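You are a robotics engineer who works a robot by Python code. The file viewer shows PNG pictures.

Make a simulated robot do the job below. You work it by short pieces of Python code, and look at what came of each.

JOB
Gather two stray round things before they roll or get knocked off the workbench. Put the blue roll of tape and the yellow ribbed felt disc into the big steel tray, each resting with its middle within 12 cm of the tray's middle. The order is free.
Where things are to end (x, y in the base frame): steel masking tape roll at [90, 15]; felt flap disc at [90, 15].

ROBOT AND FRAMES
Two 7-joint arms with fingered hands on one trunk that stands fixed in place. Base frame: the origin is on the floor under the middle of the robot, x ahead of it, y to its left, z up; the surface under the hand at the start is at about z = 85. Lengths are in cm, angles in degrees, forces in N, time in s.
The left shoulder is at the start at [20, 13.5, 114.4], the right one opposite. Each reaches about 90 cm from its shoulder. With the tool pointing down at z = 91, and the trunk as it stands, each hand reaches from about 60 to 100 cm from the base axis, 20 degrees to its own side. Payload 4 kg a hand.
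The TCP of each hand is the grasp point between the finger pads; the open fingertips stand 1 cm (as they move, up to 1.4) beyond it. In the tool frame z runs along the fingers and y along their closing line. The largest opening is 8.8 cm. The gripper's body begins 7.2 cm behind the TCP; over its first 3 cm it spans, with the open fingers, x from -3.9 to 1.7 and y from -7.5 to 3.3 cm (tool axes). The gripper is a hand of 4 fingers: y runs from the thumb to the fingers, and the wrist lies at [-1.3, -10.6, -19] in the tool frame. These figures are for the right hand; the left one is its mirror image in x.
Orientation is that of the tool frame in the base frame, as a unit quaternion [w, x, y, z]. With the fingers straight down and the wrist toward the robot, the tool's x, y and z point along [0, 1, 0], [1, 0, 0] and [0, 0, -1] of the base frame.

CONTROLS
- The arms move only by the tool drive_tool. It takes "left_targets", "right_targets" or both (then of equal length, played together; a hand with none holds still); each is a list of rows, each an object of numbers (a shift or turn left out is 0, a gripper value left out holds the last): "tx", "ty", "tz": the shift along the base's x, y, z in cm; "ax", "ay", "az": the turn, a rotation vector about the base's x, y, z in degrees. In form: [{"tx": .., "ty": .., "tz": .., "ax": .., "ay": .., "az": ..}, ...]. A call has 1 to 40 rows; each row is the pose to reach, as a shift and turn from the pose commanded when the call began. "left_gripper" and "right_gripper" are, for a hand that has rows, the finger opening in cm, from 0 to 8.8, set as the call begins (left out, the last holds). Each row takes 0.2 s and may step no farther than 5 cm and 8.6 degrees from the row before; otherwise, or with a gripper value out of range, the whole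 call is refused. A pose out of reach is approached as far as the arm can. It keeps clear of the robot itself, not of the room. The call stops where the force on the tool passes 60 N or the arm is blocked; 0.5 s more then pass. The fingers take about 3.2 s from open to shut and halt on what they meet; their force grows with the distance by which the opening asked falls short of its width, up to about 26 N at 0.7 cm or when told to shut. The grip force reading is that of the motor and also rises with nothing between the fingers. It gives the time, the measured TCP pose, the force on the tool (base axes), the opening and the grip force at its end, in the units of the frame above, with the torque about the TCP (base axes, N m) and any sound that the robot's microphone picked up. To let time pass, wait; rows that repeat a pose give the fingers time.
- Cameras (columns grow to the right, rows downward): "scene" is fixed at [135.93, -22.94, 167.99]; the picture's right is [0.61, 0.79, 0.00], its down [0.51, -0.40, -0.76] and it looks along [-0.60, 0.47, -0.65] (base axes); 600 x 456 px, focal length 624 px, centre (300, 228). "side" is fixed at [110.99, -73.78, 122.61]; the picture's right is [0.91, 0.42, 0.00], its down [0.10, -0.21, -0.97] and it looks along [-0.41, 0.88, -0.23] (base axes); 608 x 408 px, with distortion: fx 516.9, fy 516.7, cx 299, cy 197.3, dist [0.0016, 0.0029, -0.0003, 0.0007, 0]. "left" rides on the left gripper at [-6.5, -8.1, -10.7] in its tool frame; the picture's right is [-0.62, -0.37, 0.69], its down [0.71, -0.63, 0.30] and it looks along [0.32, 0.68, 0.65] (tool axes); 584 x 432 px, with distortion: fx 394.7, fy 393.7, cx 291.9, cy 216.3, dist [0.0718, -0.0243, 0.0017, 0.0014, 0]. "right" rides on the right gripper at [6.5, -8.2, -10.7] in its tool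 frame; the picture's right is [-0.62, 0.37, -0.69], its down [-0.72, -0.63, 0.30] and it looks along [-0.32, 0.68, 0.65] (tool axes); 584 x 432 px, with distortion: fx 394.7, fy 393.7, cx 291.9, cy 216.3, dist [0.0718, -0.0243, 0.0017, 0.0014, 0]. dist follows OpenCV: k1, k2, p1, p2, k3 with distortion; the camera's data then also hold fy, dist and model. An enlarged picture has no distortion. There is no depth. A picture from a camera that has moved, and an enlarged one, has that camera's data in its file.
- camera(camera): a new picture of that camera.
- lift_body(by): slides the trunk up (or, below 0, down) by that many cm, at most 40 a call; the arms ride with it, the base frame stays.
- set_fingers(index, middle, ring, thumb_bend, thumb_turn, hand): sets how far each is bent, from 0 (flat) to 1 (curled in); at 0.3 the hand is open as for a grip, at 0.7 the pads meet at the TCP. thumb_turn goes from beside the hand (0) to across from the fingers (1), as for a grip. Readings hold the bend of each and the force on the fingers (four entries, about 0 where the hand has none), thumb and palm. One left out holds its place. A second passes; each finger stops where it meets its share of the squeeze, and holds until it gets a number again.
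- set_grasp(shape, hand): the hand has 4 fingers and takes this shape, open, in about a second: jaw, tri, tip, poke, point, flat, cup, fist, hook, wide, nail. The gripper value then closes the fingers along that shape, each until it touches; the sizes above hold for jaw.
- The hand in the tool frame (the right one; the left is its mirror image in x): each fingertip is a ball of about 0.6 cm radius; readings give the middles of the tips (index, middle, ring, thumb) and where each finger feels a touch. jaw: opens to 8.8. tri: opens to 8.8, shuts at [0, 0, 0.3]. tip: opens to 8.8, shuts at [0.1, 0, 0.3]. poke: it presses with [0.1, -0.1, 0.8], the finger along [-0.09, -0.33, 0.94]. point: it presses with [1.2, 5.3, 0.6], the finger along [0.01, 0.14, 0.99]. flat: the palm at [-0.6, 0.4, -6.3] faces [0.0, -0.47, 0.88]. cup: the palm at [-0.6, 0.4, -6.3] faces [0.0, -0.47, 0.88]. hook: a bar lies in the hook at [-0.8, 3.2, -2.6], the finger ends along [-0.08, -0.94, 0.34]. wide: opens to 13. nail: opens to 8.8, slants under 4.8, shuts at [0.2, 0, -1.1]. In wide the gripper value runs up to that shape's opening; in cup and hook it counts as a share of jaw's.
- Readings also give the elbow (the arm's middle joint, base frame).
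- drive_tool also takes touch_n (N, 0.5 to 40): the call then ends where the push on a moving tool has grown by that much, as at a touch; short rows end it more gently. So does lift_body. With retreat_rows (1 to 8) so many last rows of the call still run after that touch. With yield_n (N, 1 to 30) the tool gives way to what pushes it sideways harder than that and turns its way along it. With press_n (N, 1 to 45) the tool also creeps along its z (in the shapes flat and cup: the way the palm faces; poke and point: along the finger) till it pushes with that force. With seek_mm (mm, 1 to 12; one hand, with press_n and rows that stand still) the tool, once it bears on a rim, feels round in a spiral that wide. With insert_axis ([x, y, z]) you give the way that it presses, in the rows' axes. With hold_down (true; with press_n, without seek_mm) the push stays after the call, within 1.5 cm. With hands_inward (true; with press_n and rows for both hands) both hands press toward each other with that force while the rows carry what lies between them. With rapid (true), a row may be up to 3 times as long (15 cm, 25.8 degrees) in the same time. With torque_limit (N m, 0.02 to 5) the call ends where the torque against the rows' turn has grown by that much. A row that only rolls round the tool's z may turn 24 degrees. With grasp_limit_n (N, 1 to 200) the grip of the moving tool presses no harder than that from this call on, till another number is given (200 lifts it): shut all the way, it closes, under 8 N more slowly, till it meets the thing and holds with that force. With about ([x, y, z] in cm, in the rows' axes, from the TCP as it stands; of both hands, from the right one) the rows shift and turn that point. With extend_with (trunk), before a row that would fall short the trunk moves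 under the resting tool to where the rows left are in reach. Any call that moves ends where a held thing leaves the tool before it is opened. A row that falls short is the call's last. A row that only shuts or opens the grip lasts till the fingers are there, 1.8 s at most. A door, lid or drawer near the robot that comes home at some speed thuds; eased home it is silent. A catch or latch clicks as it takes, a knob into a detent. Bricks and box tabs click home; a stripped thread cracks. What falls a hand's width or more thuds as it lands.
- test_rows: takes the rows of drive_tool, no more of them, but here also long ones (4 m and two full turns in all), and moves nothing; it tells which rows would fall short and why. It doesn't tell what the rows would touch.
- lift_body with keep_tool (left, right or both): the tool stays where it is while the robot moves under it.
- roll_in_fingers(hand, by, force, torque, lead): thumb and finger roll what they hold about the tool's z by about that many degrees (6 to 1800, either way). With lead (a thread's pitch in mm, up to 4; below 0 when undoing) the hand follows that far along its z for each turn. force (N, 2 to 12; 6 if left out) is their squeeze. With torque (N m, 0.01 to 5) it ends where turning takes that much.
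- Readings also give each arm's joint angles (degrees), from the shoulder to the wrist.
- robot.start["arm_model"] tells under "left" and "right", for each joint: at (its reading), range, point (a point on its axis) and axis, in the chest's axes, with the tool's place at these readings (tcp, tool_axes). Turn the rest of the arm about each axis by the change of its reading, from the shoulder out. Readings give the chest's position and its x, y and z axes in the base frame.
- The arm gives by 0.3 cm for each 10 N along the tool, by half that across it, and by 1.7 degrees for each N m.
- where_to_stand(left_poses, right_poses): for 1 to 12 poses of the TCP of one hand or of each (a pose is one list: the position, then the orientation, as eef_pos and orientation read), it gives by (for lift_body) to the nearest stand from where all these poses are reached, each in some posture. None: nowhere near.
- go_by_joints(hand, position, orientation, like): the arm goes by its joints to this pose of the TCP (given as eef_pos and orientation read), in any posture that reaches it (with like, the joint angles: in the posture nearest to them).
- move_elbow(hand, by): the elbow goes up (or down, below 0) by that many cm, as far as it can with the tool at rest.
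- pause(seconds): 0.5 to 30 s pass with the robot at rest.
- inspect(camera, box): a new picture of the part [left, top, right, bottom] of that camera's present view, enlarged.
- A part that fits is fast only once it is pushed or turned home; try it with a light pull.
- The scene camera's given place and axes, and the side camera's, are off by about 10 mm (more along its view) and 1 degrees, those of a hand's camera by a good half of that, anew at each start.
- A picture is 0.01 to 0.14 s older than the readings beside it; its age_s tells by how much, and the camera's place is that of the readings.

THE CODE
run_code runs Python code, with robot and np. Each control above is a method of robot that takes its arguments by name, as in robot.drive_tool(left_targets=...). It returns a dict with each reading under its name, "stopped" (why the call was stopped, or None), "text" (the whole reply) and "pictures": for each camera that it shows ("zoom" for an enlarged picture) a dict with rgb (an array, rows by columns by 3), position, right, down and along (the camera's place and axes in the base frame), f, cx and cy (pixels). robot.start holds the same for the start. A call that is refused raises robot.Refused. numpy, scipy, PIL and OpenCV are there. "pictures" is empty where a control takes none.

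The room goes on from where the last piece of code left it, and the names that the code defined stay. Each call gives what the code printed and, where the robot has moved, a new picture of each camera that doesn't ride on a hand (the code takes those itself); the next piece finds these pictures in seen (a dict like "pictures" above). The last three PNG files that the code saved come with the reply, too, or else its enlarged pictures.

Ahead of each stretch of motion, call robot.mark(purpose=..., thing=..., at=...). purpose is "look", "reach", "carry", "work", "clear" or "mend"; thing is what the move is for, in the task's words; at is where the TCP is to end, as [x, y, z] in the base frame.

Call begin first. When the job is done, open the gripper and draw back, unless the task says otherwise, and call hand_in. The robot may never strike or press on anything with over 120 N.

Request:
begin()

```text
The code runs in /workdir/runs/start0.
clock: 0.0
left_eef_pos: [50.24, 39.36, 113.21]
left_orientation: [0.0, 0.707, 0.707, 0.0]
left_contact_force: [0.0, 0.4, -0.1]
left_moment: [0.02, -0.03, 0.0]
left_opening: 8.77
left_gripper_force: 0.0
left_shape: jaw
left_bend: [0.3, 0.3, 0.3, 0.3, 0.97]
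left_finger forces: [0.1, 0.1, 0.1, 0.1, 0.0, 0.1]
left_fingertips: [[-0.53, 4.86, 0.17], [0.93, 4.87, 0.3], [2.3, 5.08, -0.01], [0.03, -5.03, 0.07]]
left_joint angles: [53.0, 4.7, -1.3, 125.6, 52.1, 38.4, -93.2]
left_elbow: [24.09, 19.01, 149.97]
right_eef_pos: [56.7, -13.47, 114.27]
right_orientation: [-0.001, 0.707, 0.707, 0.001]
right_contact_force: [-0.7, -0.8, 0.7]
right_moment: [-0.01, 0.01, -0.03]
right_opening: 8.73
right_gripper_force: 0.0
right_shape: jaw
right_bend: [0.3, 0.3, 0.3, 0.3, 0.97]
right_finger forces: [0.0, 0.0, 0.0, 0.1, 0.0, 0.0]
right_fingertips: [[0.54, 4.9, 0.24], [-0.88, 5.08, 0.27], [-2.26, 5.08, -0.01], [-0.07, -4.93, 0.07]]
right_joint angles: [7.1, -7.7, 3.9, 136.7, 10.1, 14.2, -12.0]
right_elbow: [18.94, -13.08, 150.7]
trunk travel left (down, up): [-59.9, 17.1]
chest position: [20.12, -0.0, 114.28]
chest axes: [[1.0, 0.0, -0.0008], [0.0, 1.0, -0.0001], [0.0008, 0.0001, 1.0]]
at 0 s; pictures: scene, side
```

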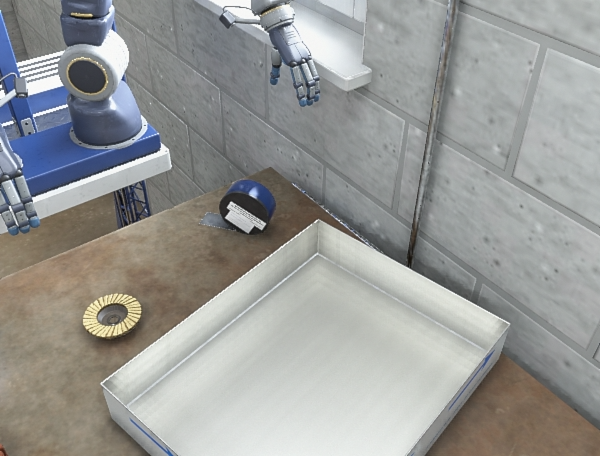

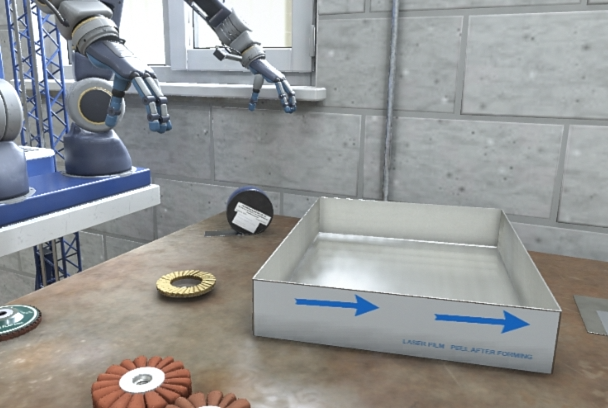

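```python
from PIL import Image
print(robot.start.keys())
for k,p in robot.start['pictures'].items():
    print(k,{a:b for a,b in p.items() if a!='rgb'})
Z={}
def zoom(cam,box,name):
    r=robot.inspect(camera=cam,box=box)
    p=r['pictures']['zoom']; Z[name]=p
    Image.fromarray(p['rgb']).save(name+'.png')
    print(name,p['rgb'].shape,{a:b for a,b in p.items() if a!='rgb'})
    return p
zoom('scene',[190,165,300,250],'sc_tape')
zoom('side',[195,175,295,250],'si_tape')
zoom('scene',[62,278,162,354],'sc_disc')
print(robot.start['arm_model'])
```

```text
dict_keys(['stopped', 'text', 'clock', 'left_eef_pos', 'left_orientation', 'left_contact_force', 'left_moment', 'left_opening', 'left_gripper_force', 'left_shape', 'left_bend', 'left_finger forces', 'left_fingertips', 'left_joint angles', 'left_elbow', 'right_eef_pos', 'right_orientation', 'right_contact_force', 'right_moment', 'right_opening', 'right_gripper_force', 'right_shape', 'right_bend', 'right_finger forces', 'right_fingertips', 'right_joint angles', 'right_elbow', 'trunk travel left (down, up)', 'chest position', 'chest axes', 'pictures', 'arm_model'])
scene {'position': array([135.93, -22.94, 167.99]), 'right': array([0.6133, 0.7899, 0.    ]), 'down': array([ 0.5106, -0.3964, -0.763 ]), 'along': array([-0.6027,  0.4679, -0.6464]), 'f': 623.5, 'cx': 300.0, 'cy': 228.0, 'age_s': 0.019}
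right {'position': array([ 48.62,  -7.13, 125.25]), 'right': array([ 0.3695, -0.6212,  0.6911]), 'down': array([-0.6293, -0.7145, -0.3058]), 'along': array([ 0.6838, -0.3219, -0.6549]), 'f': 394.7, 'cx': 291.9, 'cy': 216.3, 'fy': 393.7, 'dist': array([ 0.0718, -0.0243,  0.0017,  0.0014,  0.    ]), 'model': 'radial', 'age_s': 0.031}
left {'position': array([ 42.  ,  32.87, 123.7 ]), 'right': array([-0.3689, -0.6195, -0.693 ]), 'down': array([-0.6303,  0.7146, -0.3034]), 'along': array([ 0.6831,  0.3248, -0.6541]), 'f': 394.7, 'cx': 291.9, 'cy': 216.3, 'fy': 393.7, 'dist': array([ 0.0718, -0.0243,  0.0017,  0.0014,  0.    ]), 'model': 'radial', 'age_s': 0.044}
side {'position': array([110.99, -73.78, 122.61]), 'right': array([0.9058, 0.4238, 0.    ]), 'down': array([ 0.0961, -0.2053, -0.974 ]), 'along': array([-0.4128,  0.8822, -0.2267]), 'f': 516.9, 'cx': 299.0, 'cy': 197.3, 'fy': 516.7, 'dist': array([ 0.0016,  0.0029, -0.0003,  0.0007,  0.    ]), 'model': 'radial', 'age_s': 0.033}
sc_tape (456, 600, 3) {'position': array([135.93, -22.94, 167.99]), 'right': array([0.6133, 0.7899, 0.    ]), 'down': array([ 0.5106, -0.3964, -0.763 ]), 'along': array([-0.6027,  0.4679, -0.6464]), 'f': 3344.9, 'cx': 595.1, 'cy': 338.0, 'age_s': 0.019}
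si_tape (410, 608, 3) {'position': array([110.99, -73.78, 122.61]), 'right': array([0.9058, 0.4238, 0.    ]), 'down': array([ 0.0961, -0.2053, -0.974 ]), 'along': array([-0.4128,  0.8822, -0.2267]), 'f': 2821.4, 'cx': 598.6, 'cy': 121.6, 'age_s': 0.033}
sc_disc (456, 600, 3) {'position': array([135.93, -22.94, 167.99]), 'right': array([0.6133, 0.7899, 0.    ]), 'down': array([ 0.5106, -0.3964, -0.763 ]), 'along': array([-0.6027,  0.4679, -0.6464]), 'f': 3741.0, 'cx': 1428.0, 'cy': -300.0, 'age_s': 0.019}
{'left': {'at': [52.95, 4.7, -1.3, 125.61, 52.13, 38.35, -93.16], 'range': [[-124.0, 124.0], [-84.0, 118.0], [-147.0, 147.0], [2.0, 147.0], [-164.0, 164.0], [-115.0, 115.0], [-172.0, 172.0]], 'point': [[-0.08, 13.49, -14.96], [-0.1, 13.49, 0.04], [0.43, 14.19, 10.82], [3.81, 18.83, 35.66], [9.76, 27.11, 31.87], [19.43, 40.58, 17.82], [23.65, 40.58, 12.24]], 'axis': [[-0.0008, -0.0001, 1.0], [-0.7981, 0.6025, -0.0006], [-0.0485, -0.0652, -0.9967], [-0.8116, 0.5843, 0.0012], [-0.4451, -0.6197, 0.6465], [-0.7969, -0.0551, -0.6015], [-0.6025, -0.0001, 0.7982]], 'slides': [False, False, False, False, False, False, False], 'tcp': [30.04, 39.32, -1.15], 'tool_axes': [[-0.0001, 1.0, 0.0001], [1.0, 0.0001, 0.0008], [0.0008, 0.0001, -1.0]]}, 'right': {'at': [7.12, -7.66, 3.94, 136.65, 10.06, 14.22, -11.99], 'range': [[-124.0, 124.0], [-84.0, 118.0], [-147.0, 147.0], [2.0, 147.0], [-164.0, 164.0], [-115.0, 115.0], [-172.0, 172.0]], 'point': [[-0.08, -13.51, -14.96], [-0.1, -13.51, 0.04], [-1.54, -13.33, 10.75], [-1.23, -13.12, 36.25], [9.03, -13.73, 32.7], [25.9, -14.8, 19.03], [30.11, -14.79, 13.45]], 'axis': [[0.0008, 0.0001, -1.0], [0.124, 0.9923, 0.0002], [-0.1332, 0.0164, 0.991], [0.0562, 0.9984, -0.009], [0.7761, -0.0494, -0.6287], [0.1651, 0.9781, 0.1269], [0.6028, 0.0018, -0.7979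]], 'slides': [False, False, False, False, False, False, False], 'tcp': [36.51, -13.5, 0.07], 'tool_axes': [[-0.0008, 1.0, 0.0017], [1.0, 0.0008, 0.0012], [0.0012, 0.0017, -1.0]]}}
at 0 s; pictures: sc_tape.png, si_tape.png, sc_disc.png
```

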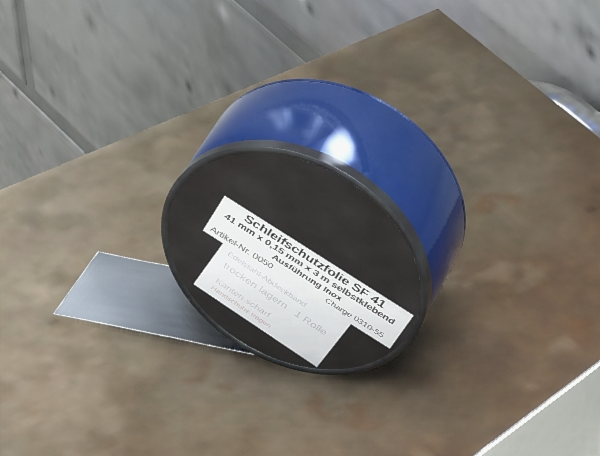

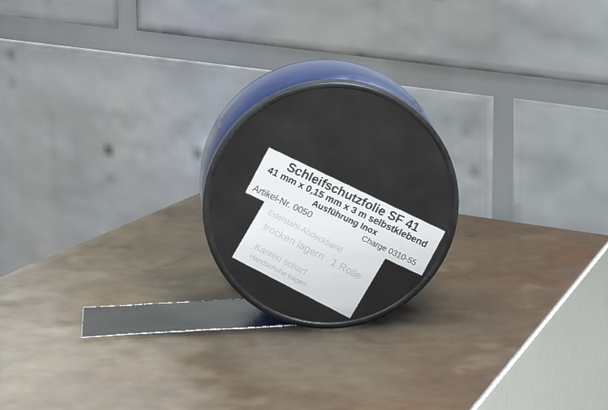

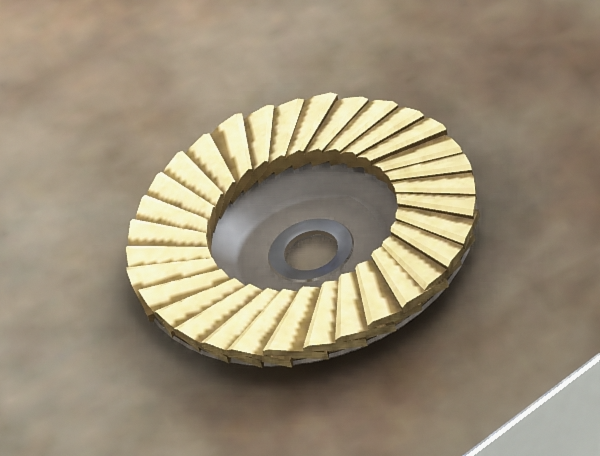

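```python
zoom('side',[140,252,236,316],'si_disc')
for c in ['left','right']:
    p=robot.camera(camera=c)['pictures'][c]; Z[c+'0']=p
    Image.fromarray(p['rgb']).save(c+'0.png')
```

```text
si_disc (410, 608, 3) {'position': array([110.99, -73.78, 122.61]), 'right': array([0.9058, 0.4238, 0.    ]), 'down': array([ 0.0961, -0.2053, -0.974 ]), 'along': array([-0.4128,  0.8822, -0.2267]), 'f': 3270.5, 'cx': 1006.5, 'cy': -344.3, 'age_s': 0.033}
at 0 s; pictures: si_disc.png, left0.png, right0.png
```

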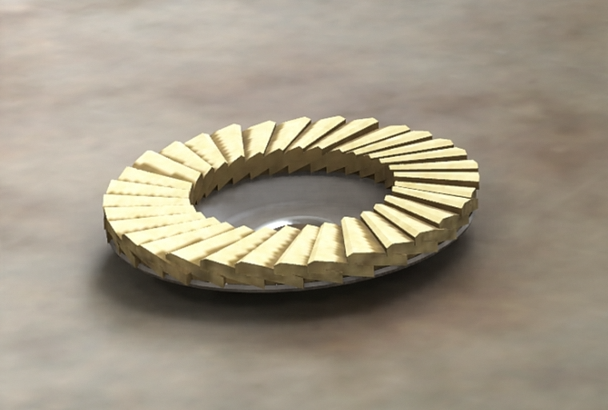

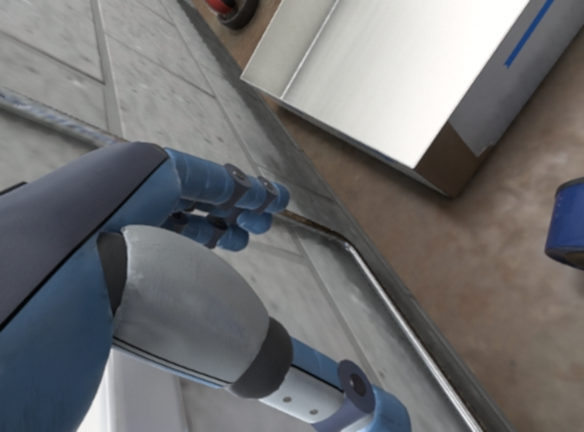

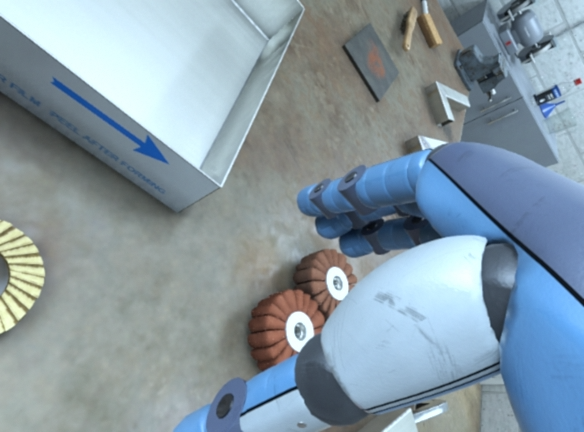

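```python
import cv2
from scipy.optimize import least_squares
from scipy.spatial.transform import Rotation as Rot
S=robot.start['pictures']
def ray(p,u,v):
    fy=p.get('fy',p['f'])
    if 'dist' in p:
        K=np.array([[p['f'],0,p['cx']],[0,fy,p['cy']],[0,0,1.]])
        x,y=cv2.undistortPoints(np.array([[[u,v]]],float),K,np.array(p['dist'],float))[0,0]
    else: x,y=(u-p['cx'])/p['f'],(v-p['cy'])/fy
    d=np.array(p['along'])+x*np.array(p['right'])+y*np.array(p['down'])
    return np.array(p['position'],float),d/np.linalg.norm(d)
def proj(p,P):
    P=np.atleast_2d(P).astype(float)-p['position']
    x=P@p['right']/(P@p['along']); y=P@p['down']/(P@p['along'])
    if 'dist' in p:
        k1,k2,p1,p2,k3=p['dist']; r2=x*x+y*y; s=1+k1*r2+k2*r2**2+k3*r2**3
        x,y=x*s+2*p1*x*y+p2*(r2+2*x*x),y*s+p1*(r2+2*y*y)+2*p2*x*y
    return np.c_[p['f']*x+p['cx'],p.get('fy',p['f'])*y+p['cy']]
def onz(p,u,v,z):
    o,d=ray(p,u,v); return o+d*(z-o[2])/d[2]
def tri(obs):
    A=np.zeros((3,3));b=np.zeros(3);rs=[ray(*o) for o in obs]
    for o,d in rs:
        M=np.eye(3)-np.outer(d,d);A+=M;b+=M@o
    P=np.linalg.solve(A,b)
    return P,[np.linalg.norm(np.cross(P-o,d)) for o,d in rs]
np.set_printoptions(precision=2,suppress=True)
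sc,si,L0,R0=S['scene'],S['side'],Z['left0'],Z['right0']
print('near right top',tri([(sc,102,384),(si,253,279),(R0,221,186)]))
print('near right bot',tri([(sc,111,416),(si,254,335),(R0,178,212)]))
print('near left top',tri([(sc,319,220),(si,321,197),(L0,414,169)]))
print('far left top',tri([(sc,510,323),(si,501,209),(L0,241,78)]))
print('far right top',tri([(si,561,310),(R0,304,8)]))
print('tail corner',tri([(Z['sc_tape'],53,314),(Z['si_tape'],81,337)]),tri([(Z['sc_tape'],99,252),(Z['si_tape'],83,307)]))
for a,b in [((224,196),(269,148)),((413,316),(447,232)),((317,366),(350,318)),((194,283),(232,259)),((389,349),(422,275)),((203,229),(246,190))]:
    print('label',tri([(Z['sc_tape'],*a),(Z['si_tape'],*b)]))
print('disc',tri([(Z['sc_disc'],302,222),(Z['si_disc'],292,188)]))
```

```text
near right top (array([ 75.98, -13.12,  94.05]), [np.float64(0.90484244816457), np.float64(0.6623651904590793), np.float64(0.4245909320727632)])
near right bot (array([ 75.79, -13.17,  85.45]), [np.float64(0.5967450418933029), np.float64(0.4552250616996026), np.float64(0.3318108869588536)])
near left top (array([65.95, 35.03, 94.12]), [np.float64(1.0895274604811136), np.float64(1.1642900150463455), np.float64(0.8498285503264321)])
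far left top (array([104.63,  42.98,  93.96]), [np.float64(0.4843962061496782), np.float64(0.7831767630364003), np.float64(0.492776763166657)])
far right top (array([115.38,  -5.09,  94.09]), [np.float64(0.147843160951512), np.float64(0.14784316095153488)])
tail corner (array([43.38, 21.18, 85.65]), [np.float64(1.3235851376635959), np.float64(1.3235851376635916)]) (array([41.17, 24.56, 85.73]), [np.float64(1.389495604718038), np.float64(1.3894956047180405)])
label (array([50.42, 25.23, 93.79]), [np.float64(1.2729432674531176), np.float64(1.2729432674531131)])
label (array([56.56, 29.3 , 89.93]), [np.float64(1.1283263595147484), np.float64(1.1283263595147486)])
label (array([52.93, 27.24, 86.16]), [np.float64(1.1699418898252942), np.float64(1.169941889825281)])
label (array([48.81, 24.56, 88.94]), [np.float64(1.2310483714839204), np.float64(1.2310483714839144)])
label (array([55.64, 28.76, 88.03]), [np.float64(1.1575186922387266), np.float64(1.1575186922387057)])
label (array([49.57, 24.7 , 91.99]), [np.float64(1.2837125068553095), np.float64(1.2837125068552977)])
disc (array([57.15, -4.15, 86.61]), [np.float64(1.0324115272376853), np.float64(1.0324115272376917)])
at 0 s; pictures: none, as the robot has not moved
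```

```python
def quat2R(q): return Rot.from_quat([q[1],q[2],q[3],q[0]]).as_matrix()
def tips(r,h): return np.array(r[h+'_eef_pos'])+np.array(r[h+'_fingertips'])@quat2R(r[h+'_orientation']).T
TL,TR=tips(robot.start,'left'),tips(robot.start,'right')
print(TL,TR)
a=zoom('scene',[245,45,345,121],'sc_L'); print(proj(a,TL))
a=zoom('side',[225,60,325,127],'si_L'); print(proj(a,TL))
a=zoom('side',[90,80,190,147],'si_R'); print(proj(a,TR))
```

```text
[[ 55.1   38.83 113.04]
 [ 55.11  40.29 112.91]
 [ 55.32  41.66 113.22]
 [ 45.21  39.39 113.14]] [[ 61.6  -12.93 114.03]
 [ 61.78 -14.35 114.  ]
 [ 61.78 -15.73 114.27]
 [ 51.77 -13.54 114.2 ]]
sc_L (456, 600, 3) {'position': array([135.93, -22.94, 167.99]), 'right': array([0.61, 0.79, 0.  ]), 'down': array([ 0.51, -0.4 , -0.76]), 'along': array([-0.6 ,  0.47, -0.65]), 'f': 3741.0, 'cx': 330.0, 'cy': 1098.0, 'age_s': 0.019}
[[304.18 310.02]
 [342.43 299.71]
 [382.06 279.88]
 [129.17 182.99]]
si_L (410, 608, 3) {'position': array([110.99, -73.78, 122.61]), 'right': array([0.91, 0.42, 0.  ]), 'down': array([ 0.1 , -0.21, -0.97]), 'along': array([-0.41,  0.88, -0.23]), 'f': 3141.0, 'cx': 449.9, 'cy': 835.5, 'age_s': 0.033}
[[376.76 352.23]
 [393.19 352.97]
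 [412.73 343.04]
 [167.22 340.99]]
si_R (410, 608, 3) {'position': array([110.99, -73.78, 122.61]), 'right': array([0.91, 0.42, 0.  ]), 'down': array([ 0.1 , -0.21, -0.97]), 'along': array([-0.41,  0.88, -0.23]), 'f': 3141.0, 'cx': 1270.5, 'cy': 713.9, 'age_s': 0.033}
[[487.52 346.82]
 [455.24 354.72]
 [415.98 349.08]
 [159.77 324.05]]
at 0 s; pictures: sc_L.png, si_L.png, si_R.png
```

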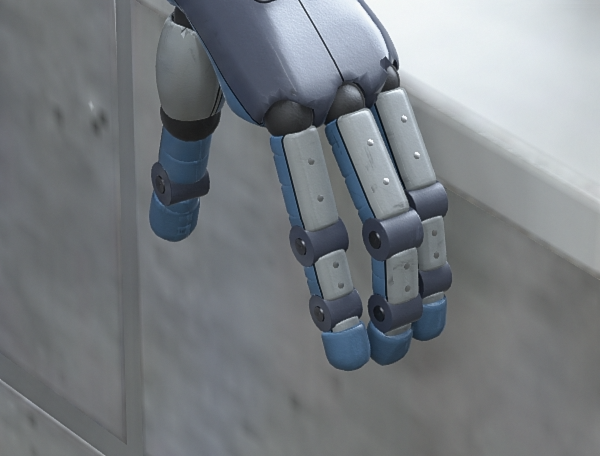

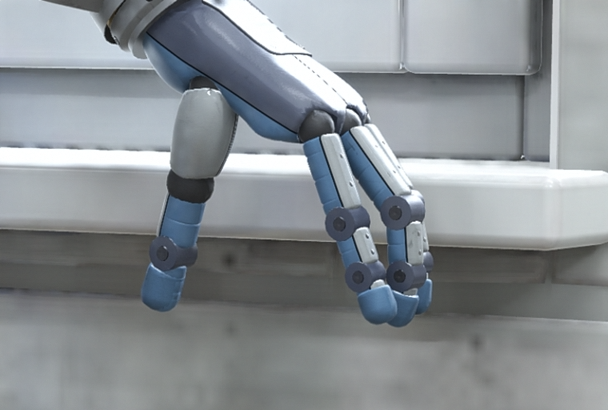

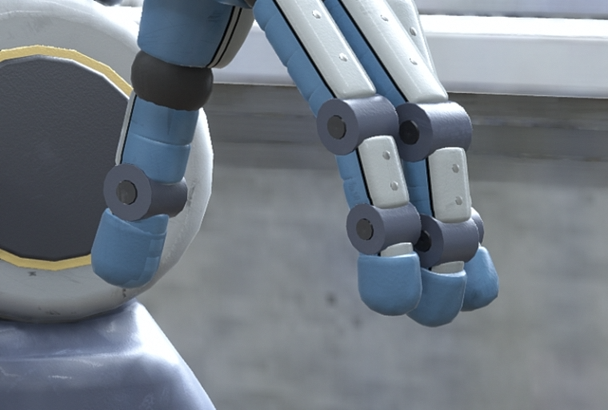

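```python
a=zoom('scene',[0,175,100,251],'sc_R'); print(proj(a,TR))
a=zoom('scene',[70,360,170,436],'sc_c1')
a=zoom('side',[205,268,315,342],'si_c1')
```

```text
sc_R (456, 600, 3) {'position': array([135.93, -22.94, 167.99]), 'right': array([0.61, 0.79, 0.  ]), 'down': array([ 0.51, -0.4 , -0.76]), 'along': array([-0.6 ,  0.47, -0.65]), 'f': 3741.0, 'cx': 1800.0, 'cy': 318.0, 'age_s': 0.019}
[[129.12 284.71]
 [ 68.87 314.86]
 [  2.34 330.05]
 [-39.05  82.6 ]]
sc_c1 (456, 600, 3) {'position': array([135.93, -22.94, 167.99]), 'right': array([0.61, 0.79, 0.  ]), 'down': array([ 0.51, -0.4 , -0.76]), 'along': array([-0.6 ,  0.47, -0.65]), 'f': 3741.0, 'cx': 1380.0, 'cy': -792.0, 'age_s': 0.019}
si_c1 (410, 608, 3) {'position': array([110.99, -73.78, 122.61]), 'right': array([0.91, 0.42, 0.  ]), 'down': array([ 0.1 , -0.21, -0.97]), 'along': array([-0.41,  0.88, -0.23]), 'f': 2855.8, 'cx': 519.4, 'cy': -390.7, 'age_s': 0.033}
at 0 s; pictures: sc_R.png, sc_c1.png, si_c1.png
```

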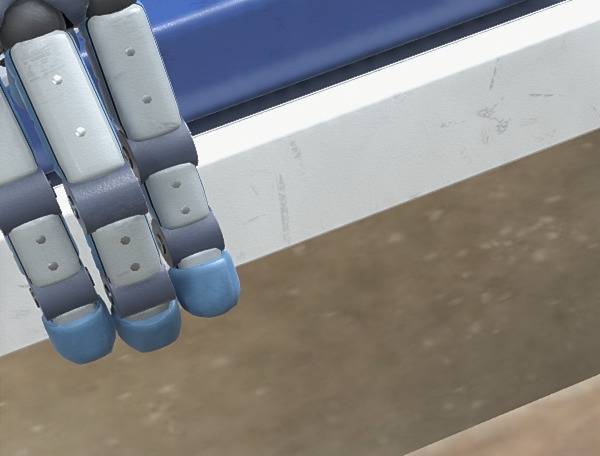

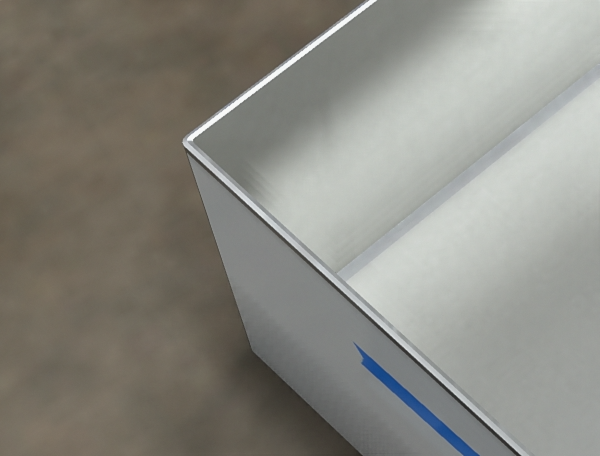

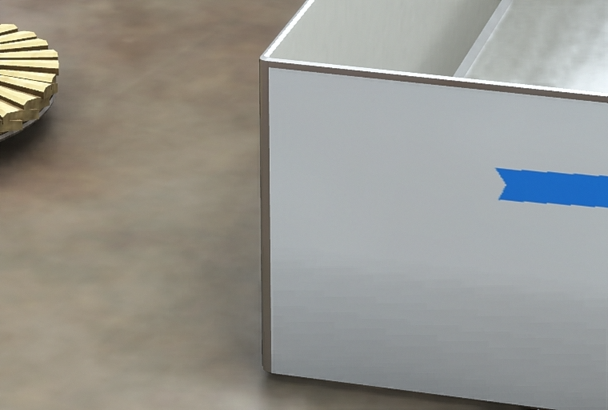

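```python
def corr(p,x):
    q=dict(p); Rm=Rot.from_rotvec(np.radians(x[3:6])).as_matrix()
    q['position']=np.array(p['position'])+x[:3]
    for k in('right','down','along'): q[k]=Rm@np.array(p[k])
    return q
Z['sc']=sc;Z['si']=si
cid=lambda n:0 if n.startswith('sc') else 1 if n.startswith('si') else 2 if n.startswith('left') else 3
known=[('sc_L',TL,[(347,352),(390,346),(428,323),(172,222)]),('si_L',TL,[(379,308),(400,311),(417,299),(160,295)]),
('si_R',TR,[(475,285),(436,299),(391,288),(124,260)]),('sc_R',TR[:3],[(208,291),(149,327),(83,337)])]
print(proj(L0,TL),proj(R0,TR))
pts={'c1t':[('sc_c1',186,143),('si_c1',263,59),('right0',221,186)],
'c1b':[('sc_c1',253,351),('si_c1',266,372),('right0',178,212)],
'c2t':[('sc',319,220),('si',321,197),('left0',414,169)],
'c3t':[('sc',510,323),('si',501,209),('left0',241,78)],
'c4t':[('si',561,310),('right0',304,8)],
't1':[('sc_tape',53,314),('si_tape',81,337)],'t2':[('sc_tape',99,252),('si_tape',83,307)]}
for i,(a,b) in enumerate([((224,196),(269,148)),((413,316),(447,232)),((317,366),(350,318)),((194,283),(232,259)),((389,349),(422,275)),((203,229),(246,190))]):
    pts['l%d'%i]=[('sc_tape',*a),('si_tape',*b)]
pts['arrow']=[('sc_c1',353,342),('si_c1',496,168)]
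names=list(pts)
P0=np.array([tri([(Z[n],u,v) for n,u,v in pts[k]])[0] for k in names])
def res(x):
    C=x[:24].reshape(4,6);P=x[24:].reshape(-1,3);r=[]
    for i in range(4): r+=list(C[i]/(np.array([1,1,1,.8,.8,.8])*(1 if i<2 else .5)))
    for n,T,uv in known:
        r+=list(((proj(corr(Z[n],C[cid(n)]),T)-uv)/5).ravel())
    for k,Pk in zip(names,P):
        for n,u,v in pts[k]:
            r+=list((proj(corr(Z[n],C[cid(n)]),Pk)[0]-(u,v))/(2.5 if '_' in n else 1.2))
    d=dict(zip(names,P))
    zt=[d[k][2] for k in('c1t','c2t','c3t','c4t')]; r+=list((zt-np.mean(zt))/.1)
    zb=[d[k][2] for k in('c1b','t1','t2')]; r+=list((zb-np.mean(zb))/.2)
    r+=list((d['c1t'][:2]-d['c1b'][:2])/.1)
    return np.array(r)
o=least_squares(res,np.r_[np.zeros(24),P0.ravel()])
C=o.x[:24].reshape(4,6);PP=dict(zip(names,o.x[24:].reshape(-1,3)))
print(o.cost,C); [print(k,v) for k,v in PP.items()]
print('tray mid',np.mean([PP[k] for k in('c1t','c2t','c3t','c4t')],0))
cam=lambda n:corr(Z[n],C[cid(n)])
```

```text
[[266.76 199.47]
 [249.99 223.  ]
 [226.81 238.66]
 [367.39 425.97]] [[305.99 203.37]
 [325.1  223.  ]
 [346.57 241.71]
 [204.38 426.39]]
13.889274287590197 [[ 0.23 -1.58  1.17  0.69 -0.07  0.46]
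 [-1.07  1.91 -0.8  -0.16 -0.76  0.06]
 [ 0.25  0.3   0.06  0.08  0.    0.05]
 [ 0.09 -0.05 -0.35 -0.06  0.28 -0.06]]
c1t [ 75.79 -13.6   93.87]
c1b [ 75.8  -13.59  85.16]
c2t [65.48 35.03 93.9 ]
c3t [103.94  43.32  93.9 ]
c4t [114.46  -5.24  93.89]
t1 [42.97 20.88 85.19]
t2 [40.64 24.36 85.18]
l0 [49.63 25.17 93.16]
l1 [55.7  29.4  89.28]
l2 [52.24 27.2  85.59]
l3 [48.18 24.42 88.39]
l4 [54.84 28.82 87.4 ]
l5 [48.85 24.6  91.39]
arrow [ 81.74 -12.45  91.66]
tray mid [89.92 14.88 93.89]
at 0 s; pictures: none, as the robot has not moved
```

```python
def circ(c,n,r,N=720):
    n=np.array(n,float);n/=np.linalg.norm(n)
    a=np.cross(n,[0,0,1.]) if abs(n[2])<.9 else np.cross(n,[0,1.,0]); a/=np.linalg.norm(a);b=np.cross(n,a)
    t=np.linspace(0,2*np.pi,N)[:,None]; return np.array(c)+r*(np.cos(t)*a+np.sin(t)*b)
def dist(p,Cc,uv):
    q=proj(p,Cc).astype(np.float32); return np.array([cv2.pointPolygonTest(q,(float(u),float(v)),True) for u,v in uv])
f_sc=[(162,225),(172,185),(200,155),(255,140),(320,151),(380,187),(418,238),(432,290),(420,335),(385,365),(335,375),(280,364),(225,335),(180,285)]
f_si=[(202,205),(215,150),(260,100),(330,82),(400,101),(445,150),(459,205),(445,260),(400,308),(335,328),(265,313),(218,262)]
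b_sc=[(250,92),(300,79),(360,89),(420,128),(455,180),(466,225)]
b_si=[(260,78),(320,60),(370,68),(215,125)]
def rt(x):
    n=np.array([np.cos(x[3]),np.sin(x[3]),0]);F=circ(x[:3],n,x[4]);B=circ(x[:3]+n*x[5],n,x[4])
    return np.r_[dist(cam('sc_tape'),F,f_sc),dist(cam('si_tape'),F,f_si),dist(cam('sc_tape'),B,b_sc),dist(cam('si_tape'),B,b_si)]
o=least_squares(rt,[52,27,90,np.radians(124),5,4.5],diff_step=1e-4);xt=o.x;print(xt,np.degrees(xt[3]),o.fun)
nT=np.array([np.cos(xt[3]),np.sin(xt[3]),0]);cT=xt[:3]+nT*xt[5]/2;print('tape centre',cT)
d_sc=[(126,265),(140,197),(178,152),(240,113),(334,93),(395,101),(445,127),(473,172),(474,218),(447,268),(397,322),(335,345),(263,352),(200,343),(150,310)]
d_si=[(104,195),(125,167),(175,143),(240,124),(310,117),(377,118),(430,132),(478,163),(476,190),(441,228),(385,250),(310,263),(235,264),(165,253),(122,233)]
i_sc=[(207,240),(225,193),(270,162),(325,150),(375,163),(397,200),(385,245),(340,278),(280,290),(230,277)]
i_si=[(190,195),(215,167),(280,151),(345,152),(385,167),(392,192),(360,216),(300,226),(240,227),(200,213)]
def rd(x):
    F=circ(x[:3],[0,0,1],x[3]);I=circ([x[0],x[1],x[4]],[0,0,1],x[5])
    return np.r_[dist(cam('sc_disc'),F,d_sc),dist(cam('si_disc'),F,d_si),dist(cam('sc_disc'),I,i_sc),dist(cam('si_disc'),I,i_si)]
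o=least_squares(rd,[57,-4,87,5.5,87,3],diff_step=1e-4);xd=o.x;print(xd,o.fun)
def overlay(n,curves,out):
    im=Z[n]['rgb'].copy()
    for Cc in curves: cv2.polylines(im,[np.round(proj(cam(n),Cc)).astype(np.int32)],False,(255,0,0),1)
    Image.fromarray(im).save(out)
cur=[circ(xd[:3],[0,0,1],xd[3]),circ([xd[0],xd[1],xd[4]],[0,0,1],xd[5]),circ([xd[0],xd[1],xd[2]-.9],[0,0,1],xd[3]),circ([xd[0],xd[1],85.15],[0,0,1],1.2)]
overlay('si_disc',cur,'o1.png');overlay('sc_disc',cur,'o2.png')
overlay('sc_tape',[circ(xt[:3],nT,xt[4]),circ(xt[:3]+nT*xt[5],nT,xt[4])],'o3.png')
# bench edges
for uv in [(274,166),(0,277),(600,430)]: print(onz(cam('sc'),*uv,85.15))
print('sill',tri([(cam('sc'),348,80),(cam('si'),312,90)]),tri([(cam('sc'),371,70),(cam('si'),325,89)]))
```

```text
[51.51 26.99 90.45  2.19  5.41  4.09] 125.44415053182061 [-0.86 -0.62 -1.59 -1.66 -2.37 -2.25  0.27  0.25 -0.66 -1.52 -1.8  -0.87
 -1.59 -1.22  0.96 -0.62 -1.68  1.74  2.29  2.19  0.05 -0.75 -0.34  1.05
  0.85  3.65  1.29 -0.9  -2.55 -1.02  2.03  1.7   1.18  0.55  0.36  2.61]
tape centre [50.33 28.66 90.45]
[57.56 -4.92 86.78  5.05 86.76  2.74] [ 0.36 -0.32 -0.73 -2.15 -1.81 -0.98 -0.14  2.39  2.17  3.19 -6.06 -2.72
  0.65 -0.25  1.71  1.98 -0.07  1.11 -1.   -0.84 -2.52  0.17 -0.38  2.58
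 -2.77 -2.9  -1.73 -0.31  0.76  2.55 -0.01 -0.22 -0.07 -1.16 -1.39  1.57
 -0.82  0.21  0.95 -0.06  0.66 -1.38 -0.01  0.43  1.67  0.33 -2.09  1.3
 -0.83 -0.28]
[34.86 46.14 85.15]
[ 34.27 -17.59  85.15]
[122.22  44.68  85.15]
sill (array([ 58.53,  46.05, 117.4 ]), [np.float64(0.46487471145262355), np.float64(0.46487471145264925)]) (array([ 59.44,  51.22, 117.85]), [np.float64(0.003342709733829668), np.float64(0.0033427097338443903)])
at 0 s; pictures: o1.png, o2.png, o3.png
```

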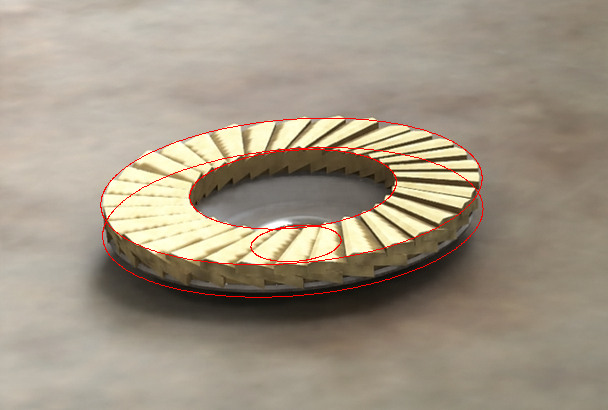

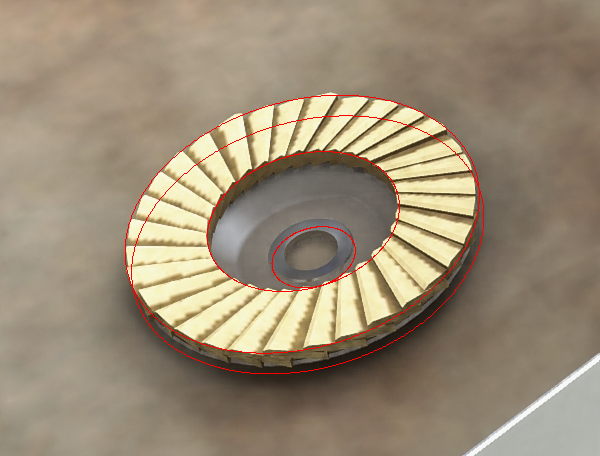

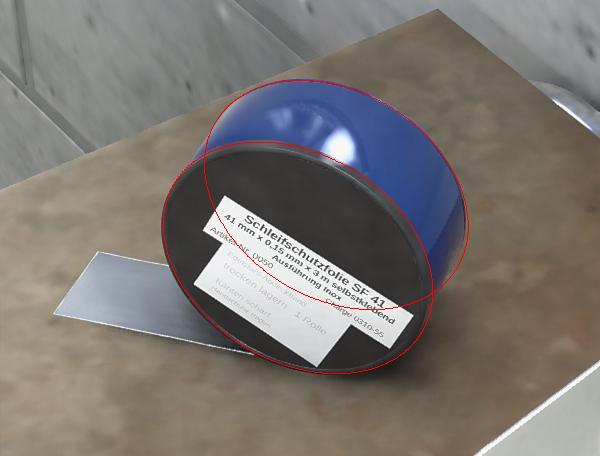

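```python
Rdown=np.array([[0,1,0],[1,0,0],[0,0,-1.]])
def Ryaw(a): return Rot.from_euler('z',a,degrees=True).as_matrix()@Rdown
def R2q(Rm):
    q=Rot.from_matrix(Rm).as_quat(); return [q[3],q[0],q[1],q[2]]
cmd={h:(np.array(robot.start[h+'_eef_pos']),quat2R(robot.start[h+'_orientation'])) for h in('left','right')}
def row(h,P,Rm):
    d=np.array(P)-cmd[h][0]; a=np.degrees(Rot.from_matrix(Rm@cmd[h][1].T).as_rotvec())
    return dict(zip(('tx','ty','tz','ax','ay','az'),map(float,np.r_[d,a])))
for yaw in (0,13):
    rows=[row('right',P,Ryaw(yaw)) for P in [(57.5,-4.6,94),(57.5,-4.6,86),(58,-4.5,100),(90,9,100),(90,9,86.3)]]
    print(yaw,robot.test_rows(right_targets=rows)['text'])
rows=[row('left',P,Ryaw(-54.6)) for P in [(50.3,28.7,102),(50.3,28.7,91.5),(51,28.5,105),(86,18,105),(86,18,92)]]
print(robot.test_rows(left_targets=rows)['text'])
a=zoom('left',[464,165,584,285],'left_t')
```

```text
0 every row is in reach
right fingertips at the last pose, as now bent (base frame): [[94.8, 9.5, 86.2], [94.9, 8.1, 86.1], [94.9, 6.7, 86.4], [84.9, 9.0, 86.3]]
13 every row is in reach
right fingertips at the last pose, as now bent (base frame): [[94.6, 10.6, 86.2], [95.0, 9.2, 86.1], [95.3, 7.9, 86.4], [85.0, 7.8, 86.3]]
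every row is in reach
left fingertips at the last pose, as now bent (base frame): [[88.3, 13.7, 91.8], [89.5, 14.4, 91.7], [90.7, 15.2, 92.0], [83.0, 22.0, 91.9]]
left_t (436, 584, 3) {'position': array([ 42.  ,  32.87, 123.7 ]), 'right': array([-0.37, -0.62, -0.69]), 'down': array([-0.63,  0.71, -0.3 ]), 'along': array([ 0.68,  0.32, -0.65]), 'f': 1453.3, 'cx': -471.6, 'cy': 187.2, 'age_s': 0.044}
at 0 s; pictures: scene, side, left_t.png
```

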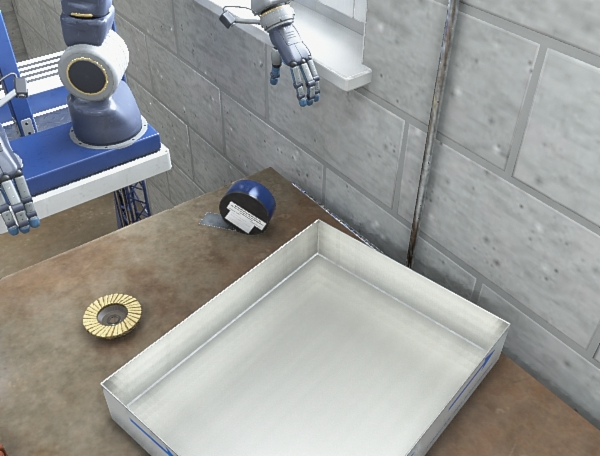

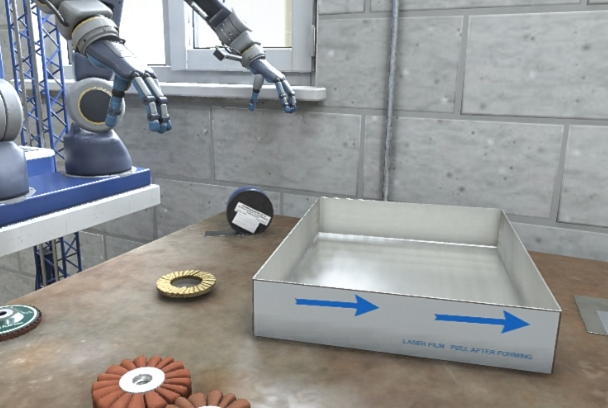

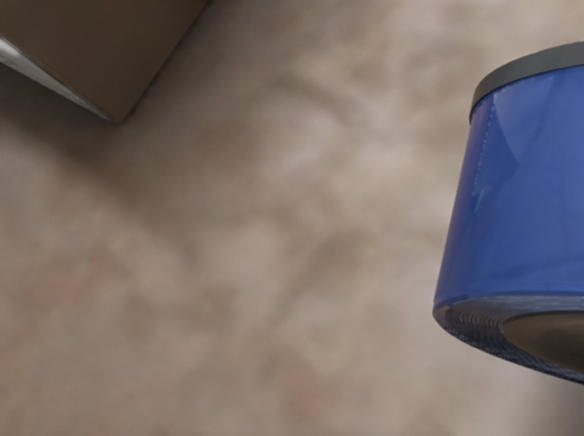

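```python
from scipy.interpolate import BSpline
from scipy.spatial.transform import Slerp
def plan(h,ctrl,R1=None,step=3.2,turn=6.,rspan=(0,1)):
    P0_,R0_=cmd[h]; R1=R0_ if R1 is None else R1
    c=np.array([P0_]+[np.array(p,float) for p in ctrl]);k=min(2,len(c)-1)
    t=np.r_[np.zeros(k),np.linspace(0,1,len(c)-k+1),np.ones(k)]
    Q=BSpline(t,c,k)(np.linspace(0,1,600));s=np.r_[0,np.cumsum(np.linalg.norm(np.diff(Q,axis=0),axis=1))]
    sl=Slerp([0,1],Rot.from_matrix([R0_,R1]))
    for n in range(2,41):
        v=np.minimum(np.minimum(np.arange(1,n+1),np.arange(n,0,-1)),3.5);u=np.cumsum(v)/v.sum()
        Ps=np.c_[[np.interp(u*s[-1],s,Q[:,i]) for i in range(3)]].T
        w=np.clip((u-rspan[0])/(rspan[1]-rspan[0]),0,1);Rs=sl(w)
        ang=np.degrees(Rot.from_matrix(R1@R0_.T).magnitude())
        if (v.max()/v.sum()*s[-1]<=step) and np.diff(np.r_[0,w]).max()*ang<=turn: break
    return [row(h,P,Rm) for P,Rm in zip(Ps,Rs.as_matrix())],Ps,R1
def show(r,h):
    print('stopped',r['stopped'],'t',r['clock'])
    for k in('eef_pos','orientation','contact_force','moment','opening','gripper_force','finger forces','fingertips','joint angles','elbow'): print(' ',k,r.get(h+'_'+k))
    print('  tips base',tips(r,h).round(2).tolist(),'chest',r.get('chest position'))
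    for l in r['text'].split('\n'):
        if 'sound' in l or 'touch' in l or 'heard' in l: print('  >>',l)
def go(h,ctrl,R1=None,step=3.2,turn=6.,rspan=(0,1),grip=None,**kw):
    rows,Ps,R1=plan(h,ctrl,R1,step,turn,rspan)
    a={h+'_targets':rows}
    if grip is not None:a[h+'_gripper']=grip
    r=robot.drive_tool(**a,**kw)
    cmd[h]=(Ps[-1],R1) if r['stopped'] is None else (np.array(r[h+'_eef_pos']),quat2R(r[h+'_orientation']))
    show(r,h);return r
robot.mark(purpose='reach',thing='yellow ribbed felt disc',at=[57.55,-4.5,86.0])
r=robot.set_grasp(shape='wide',hand='right');show(r,'right')
r=go('right',[(57.55,-4.5,100),(57.55,-4.5,89.5)],Ryaw(0))
p=robot.camera(camera='right')['pictures']['right'];Z['right1']=p
overlay('right1',cur[:2],'right1.png')
zoom('side',[120,215,260,320],'si_d1');zoom('scene',[45,240,185,355],'sc_d1')
```

```text
stopped None t 0.9
  eef_pos [56.65, -13.48, 114.3]
  orientation [-0.001, 0.707, 0.707, 0.0]
  contact_force [0.0, 0.5, -0.2]
  moment [0.0, -0.02, -0.04]
  opening 12.63
  gripper_force 0.2
  finger forces [0.1, 0.0, 0.1, 0.1, 0.1, 0.0]
  fingertips [[0.46, 7.02, -1.09], [-0.9, 6.91, -0.91], [-2.29, 6.98, -1.36], [0.03, -7.03, -1.09]]
  joint angles [7.2, -7.8, 3.9, 136.7, 10.0, 14.4, -12.0]
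  elbow [18.94, -13.02, 150.65]
  tips base [[63.67, -13.02, 115.38], [63.56, -14.38, 115.2], [63.63, -15.77, 115.65], [49.62, -13.45, 115.4]] chest [20.12, -0.0, 114.28]
stopped None t 6.7
  eef_pos [57.48, -4.73, 89.73]
  orientation [-0.001, 0.707, 0.707, 0.0]
  contact_force [0.6, -0.1, 0.3]
  moment [0.0, 0.0, 0.03]
  opening 12.92
  gripper_force 0.2
  finger forces [0.0, 0.1, 0.1, 0.0, 0.0, 0.0]
  fingertips [[0.48, 6.93, -1.14], [-0.84, 7.09, -1.07], [-2.27, 7.06, -1.45], [-0.11, -6.98, -1.36]]
  joint angles [-63.3, 55.9, -53.7, 143.8, -29.2, -44.0, 66.6]
  elbow [36.5, 12.75, 132.87]
  tips base [[64.41, -4.25, 90.86], [64.57, -5.57, 90.79], [64.54, -7.0, 91.17], [50.5, -4.84, 91.1]] chest [20.13, 0.03, 114.28]
si_d1 (410, 608, 3) {'position': array([110.99, -73.78, 122.61]), 'right': array([0.91, 0.42, 0.  ]), 'down': array([ 0.1 , -0.21, -0.97]), 'along': array([-0.41,  0.88, -0.23]), 'f': 2014.6, 'cx': 728.8, 'cy': -69.3, 'age_s': 0.032}
sc_d1 (456, 600, 3) {'position': array([135.93, -22.94, 167.99]), 'right': array([0.61, 0.79, 0.  ]), 'down': array([ 0.51, -0.4 , -0.76]), 'along': array([-0.6 ,  0.47, -0.65]), 'f': 2472.3, 'cx': 1033.6, 'cy': -47.6, 'age_s': 0.018}
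at 7 s; pictures: scene, side, right1.png, si_d1.png, sc_d1.png
```

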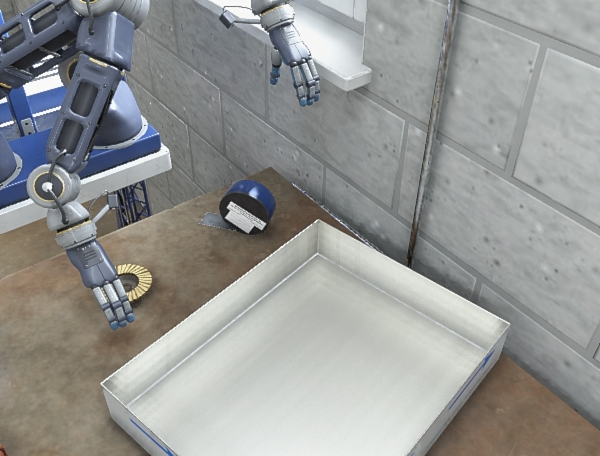

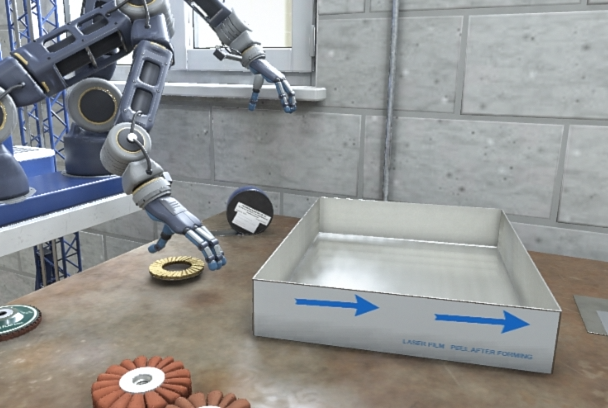

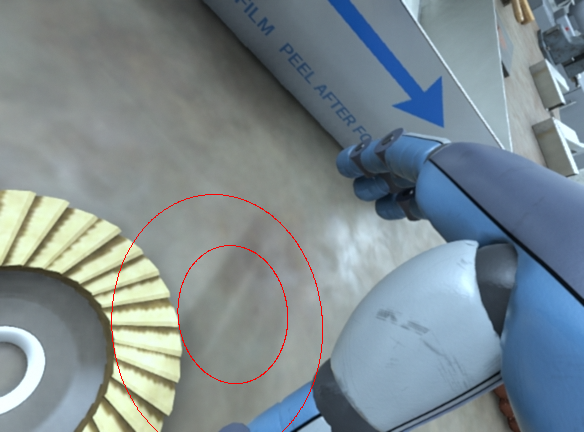

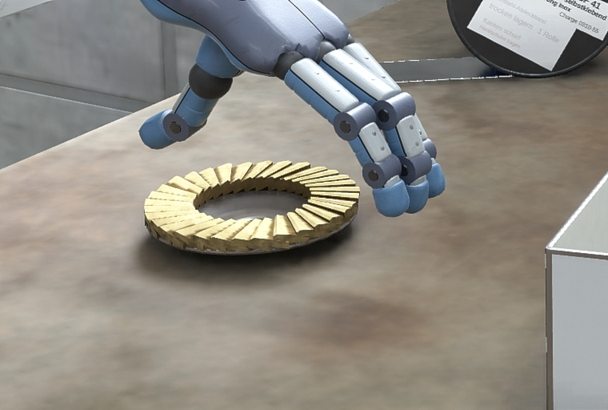

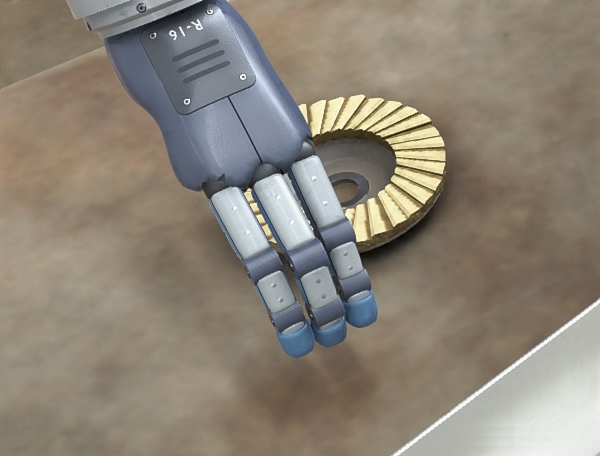

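```python
print(r['text'])
zoom('side',[130,236,226,300],'si_d2');zoom('scene',[75,247,175,323],'sc_d2')
p=robot.camera(camera='right')['pictures']['right'];Z['right2']=p;Image.fromarray(p['rgb']).save('right2.png')
print(tri([(cam('si_d1'),252,200),(cam('sc_d1'),343,167)]))
```

```text
clock: 6.7
left_eef_pos: [50.21, 39.38, 113.22]
left_orientation: [0.0, 0.707, 0.707, -0.001]
left_contact_force: [0.1, 0.9, -0.9]
left_moment: [0.01, 0.0, -0.03]
left_opening: 8.77
left_gripper_force: 0.0
left_shape: jaw
left_bend: [0.3, 0.3, 0.3, 0.3, 0.97]
left_finger forces: [0.0, 0.0, 0.0, 0.0, 0.1, 0.0]
left_fingertips: [[-0.53, 4.86, 0.17], [0.93, 4.87, 0.3], [2.3, 5.08, -0.01], [0.03, -5.03, 0.07]]
left_joint angles: [53.0, 4.6, -1.3, 125.6, 52.0, 38.4, -93.0]
left_elbow: [24.09, 19.01, 149.97]
right_eef_pos: [57.48, -4.73, 89.73]
right_orientation: [-0.001, 0.707, 0.707, 0.0]
right_contact_force: [0.6, -0.1, 0.3]
right_moment: [0.0, 0.0, 0.03]
right_opening: 12.92
right_gripper_force: 0.2
right_shape: wide
right_bend: [0.13, 0.15, 0.12, 0.0, 1.0]
right_finger forces: [0.0, 0.1, 0.1, 0.0, 0.0, 0.0]
right_fingertips: [[0.48, 6.93, -1.14], [-0.84, 7.09, -1.07], [-2.27, 7.06, -1.45], [-0.11, -6.98, -1.36]]
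right_joint angles: [-63.3, 55.9, -53.7, 143.8, -29.2, -44.0, 66.6]
right_elbow: [36.5, 12.75, 132.87]
right joints allow a turn about the tool's z of: [30.0, -260.0]
trunk travel left (down, up): [-59.9, 17.1]
chest position: [20.13, 0.03, 114.28]
chest axes: [[1.0, 0.0, -0.001], [0.0, 1.0, -0.0004], [0.001, 0.0004, 1.0]]
si_d2 (410, 608, 3) {'position': array([110.99, -73.78, 122.61]), 'right': array([0.91, 0.42, 0.  ]), 'down': array([ 0.1 , -0.21, -0.97]), 'along': array([-0.41,  0.88, -0.23]), 'f': 3273.3, 'cx': 1070.5, 'cy': -243.3, 'age_s': 0.032}
sc_d2 (456, 600, 3) {'position': array([135.93, -22.94, 167.99]), 'right': array([0.61, 0.79, 0.  ]), 'down': array([ 0.51, -0.4 , -0.76]), 'along': array([-0.6 ,  0.47, -0.65]), 'f': 3741.0, 'cx': 1350.0, 'cy': -114.0, 'age_s': 0.018}
(array([51.23,  0.54, 86.49]), [np.float64(0.001738718694534008), np.float64(0.0017387186945199873)])
at 7 s; pictures: si_d2.png, sc_d2.png, right2.png
```

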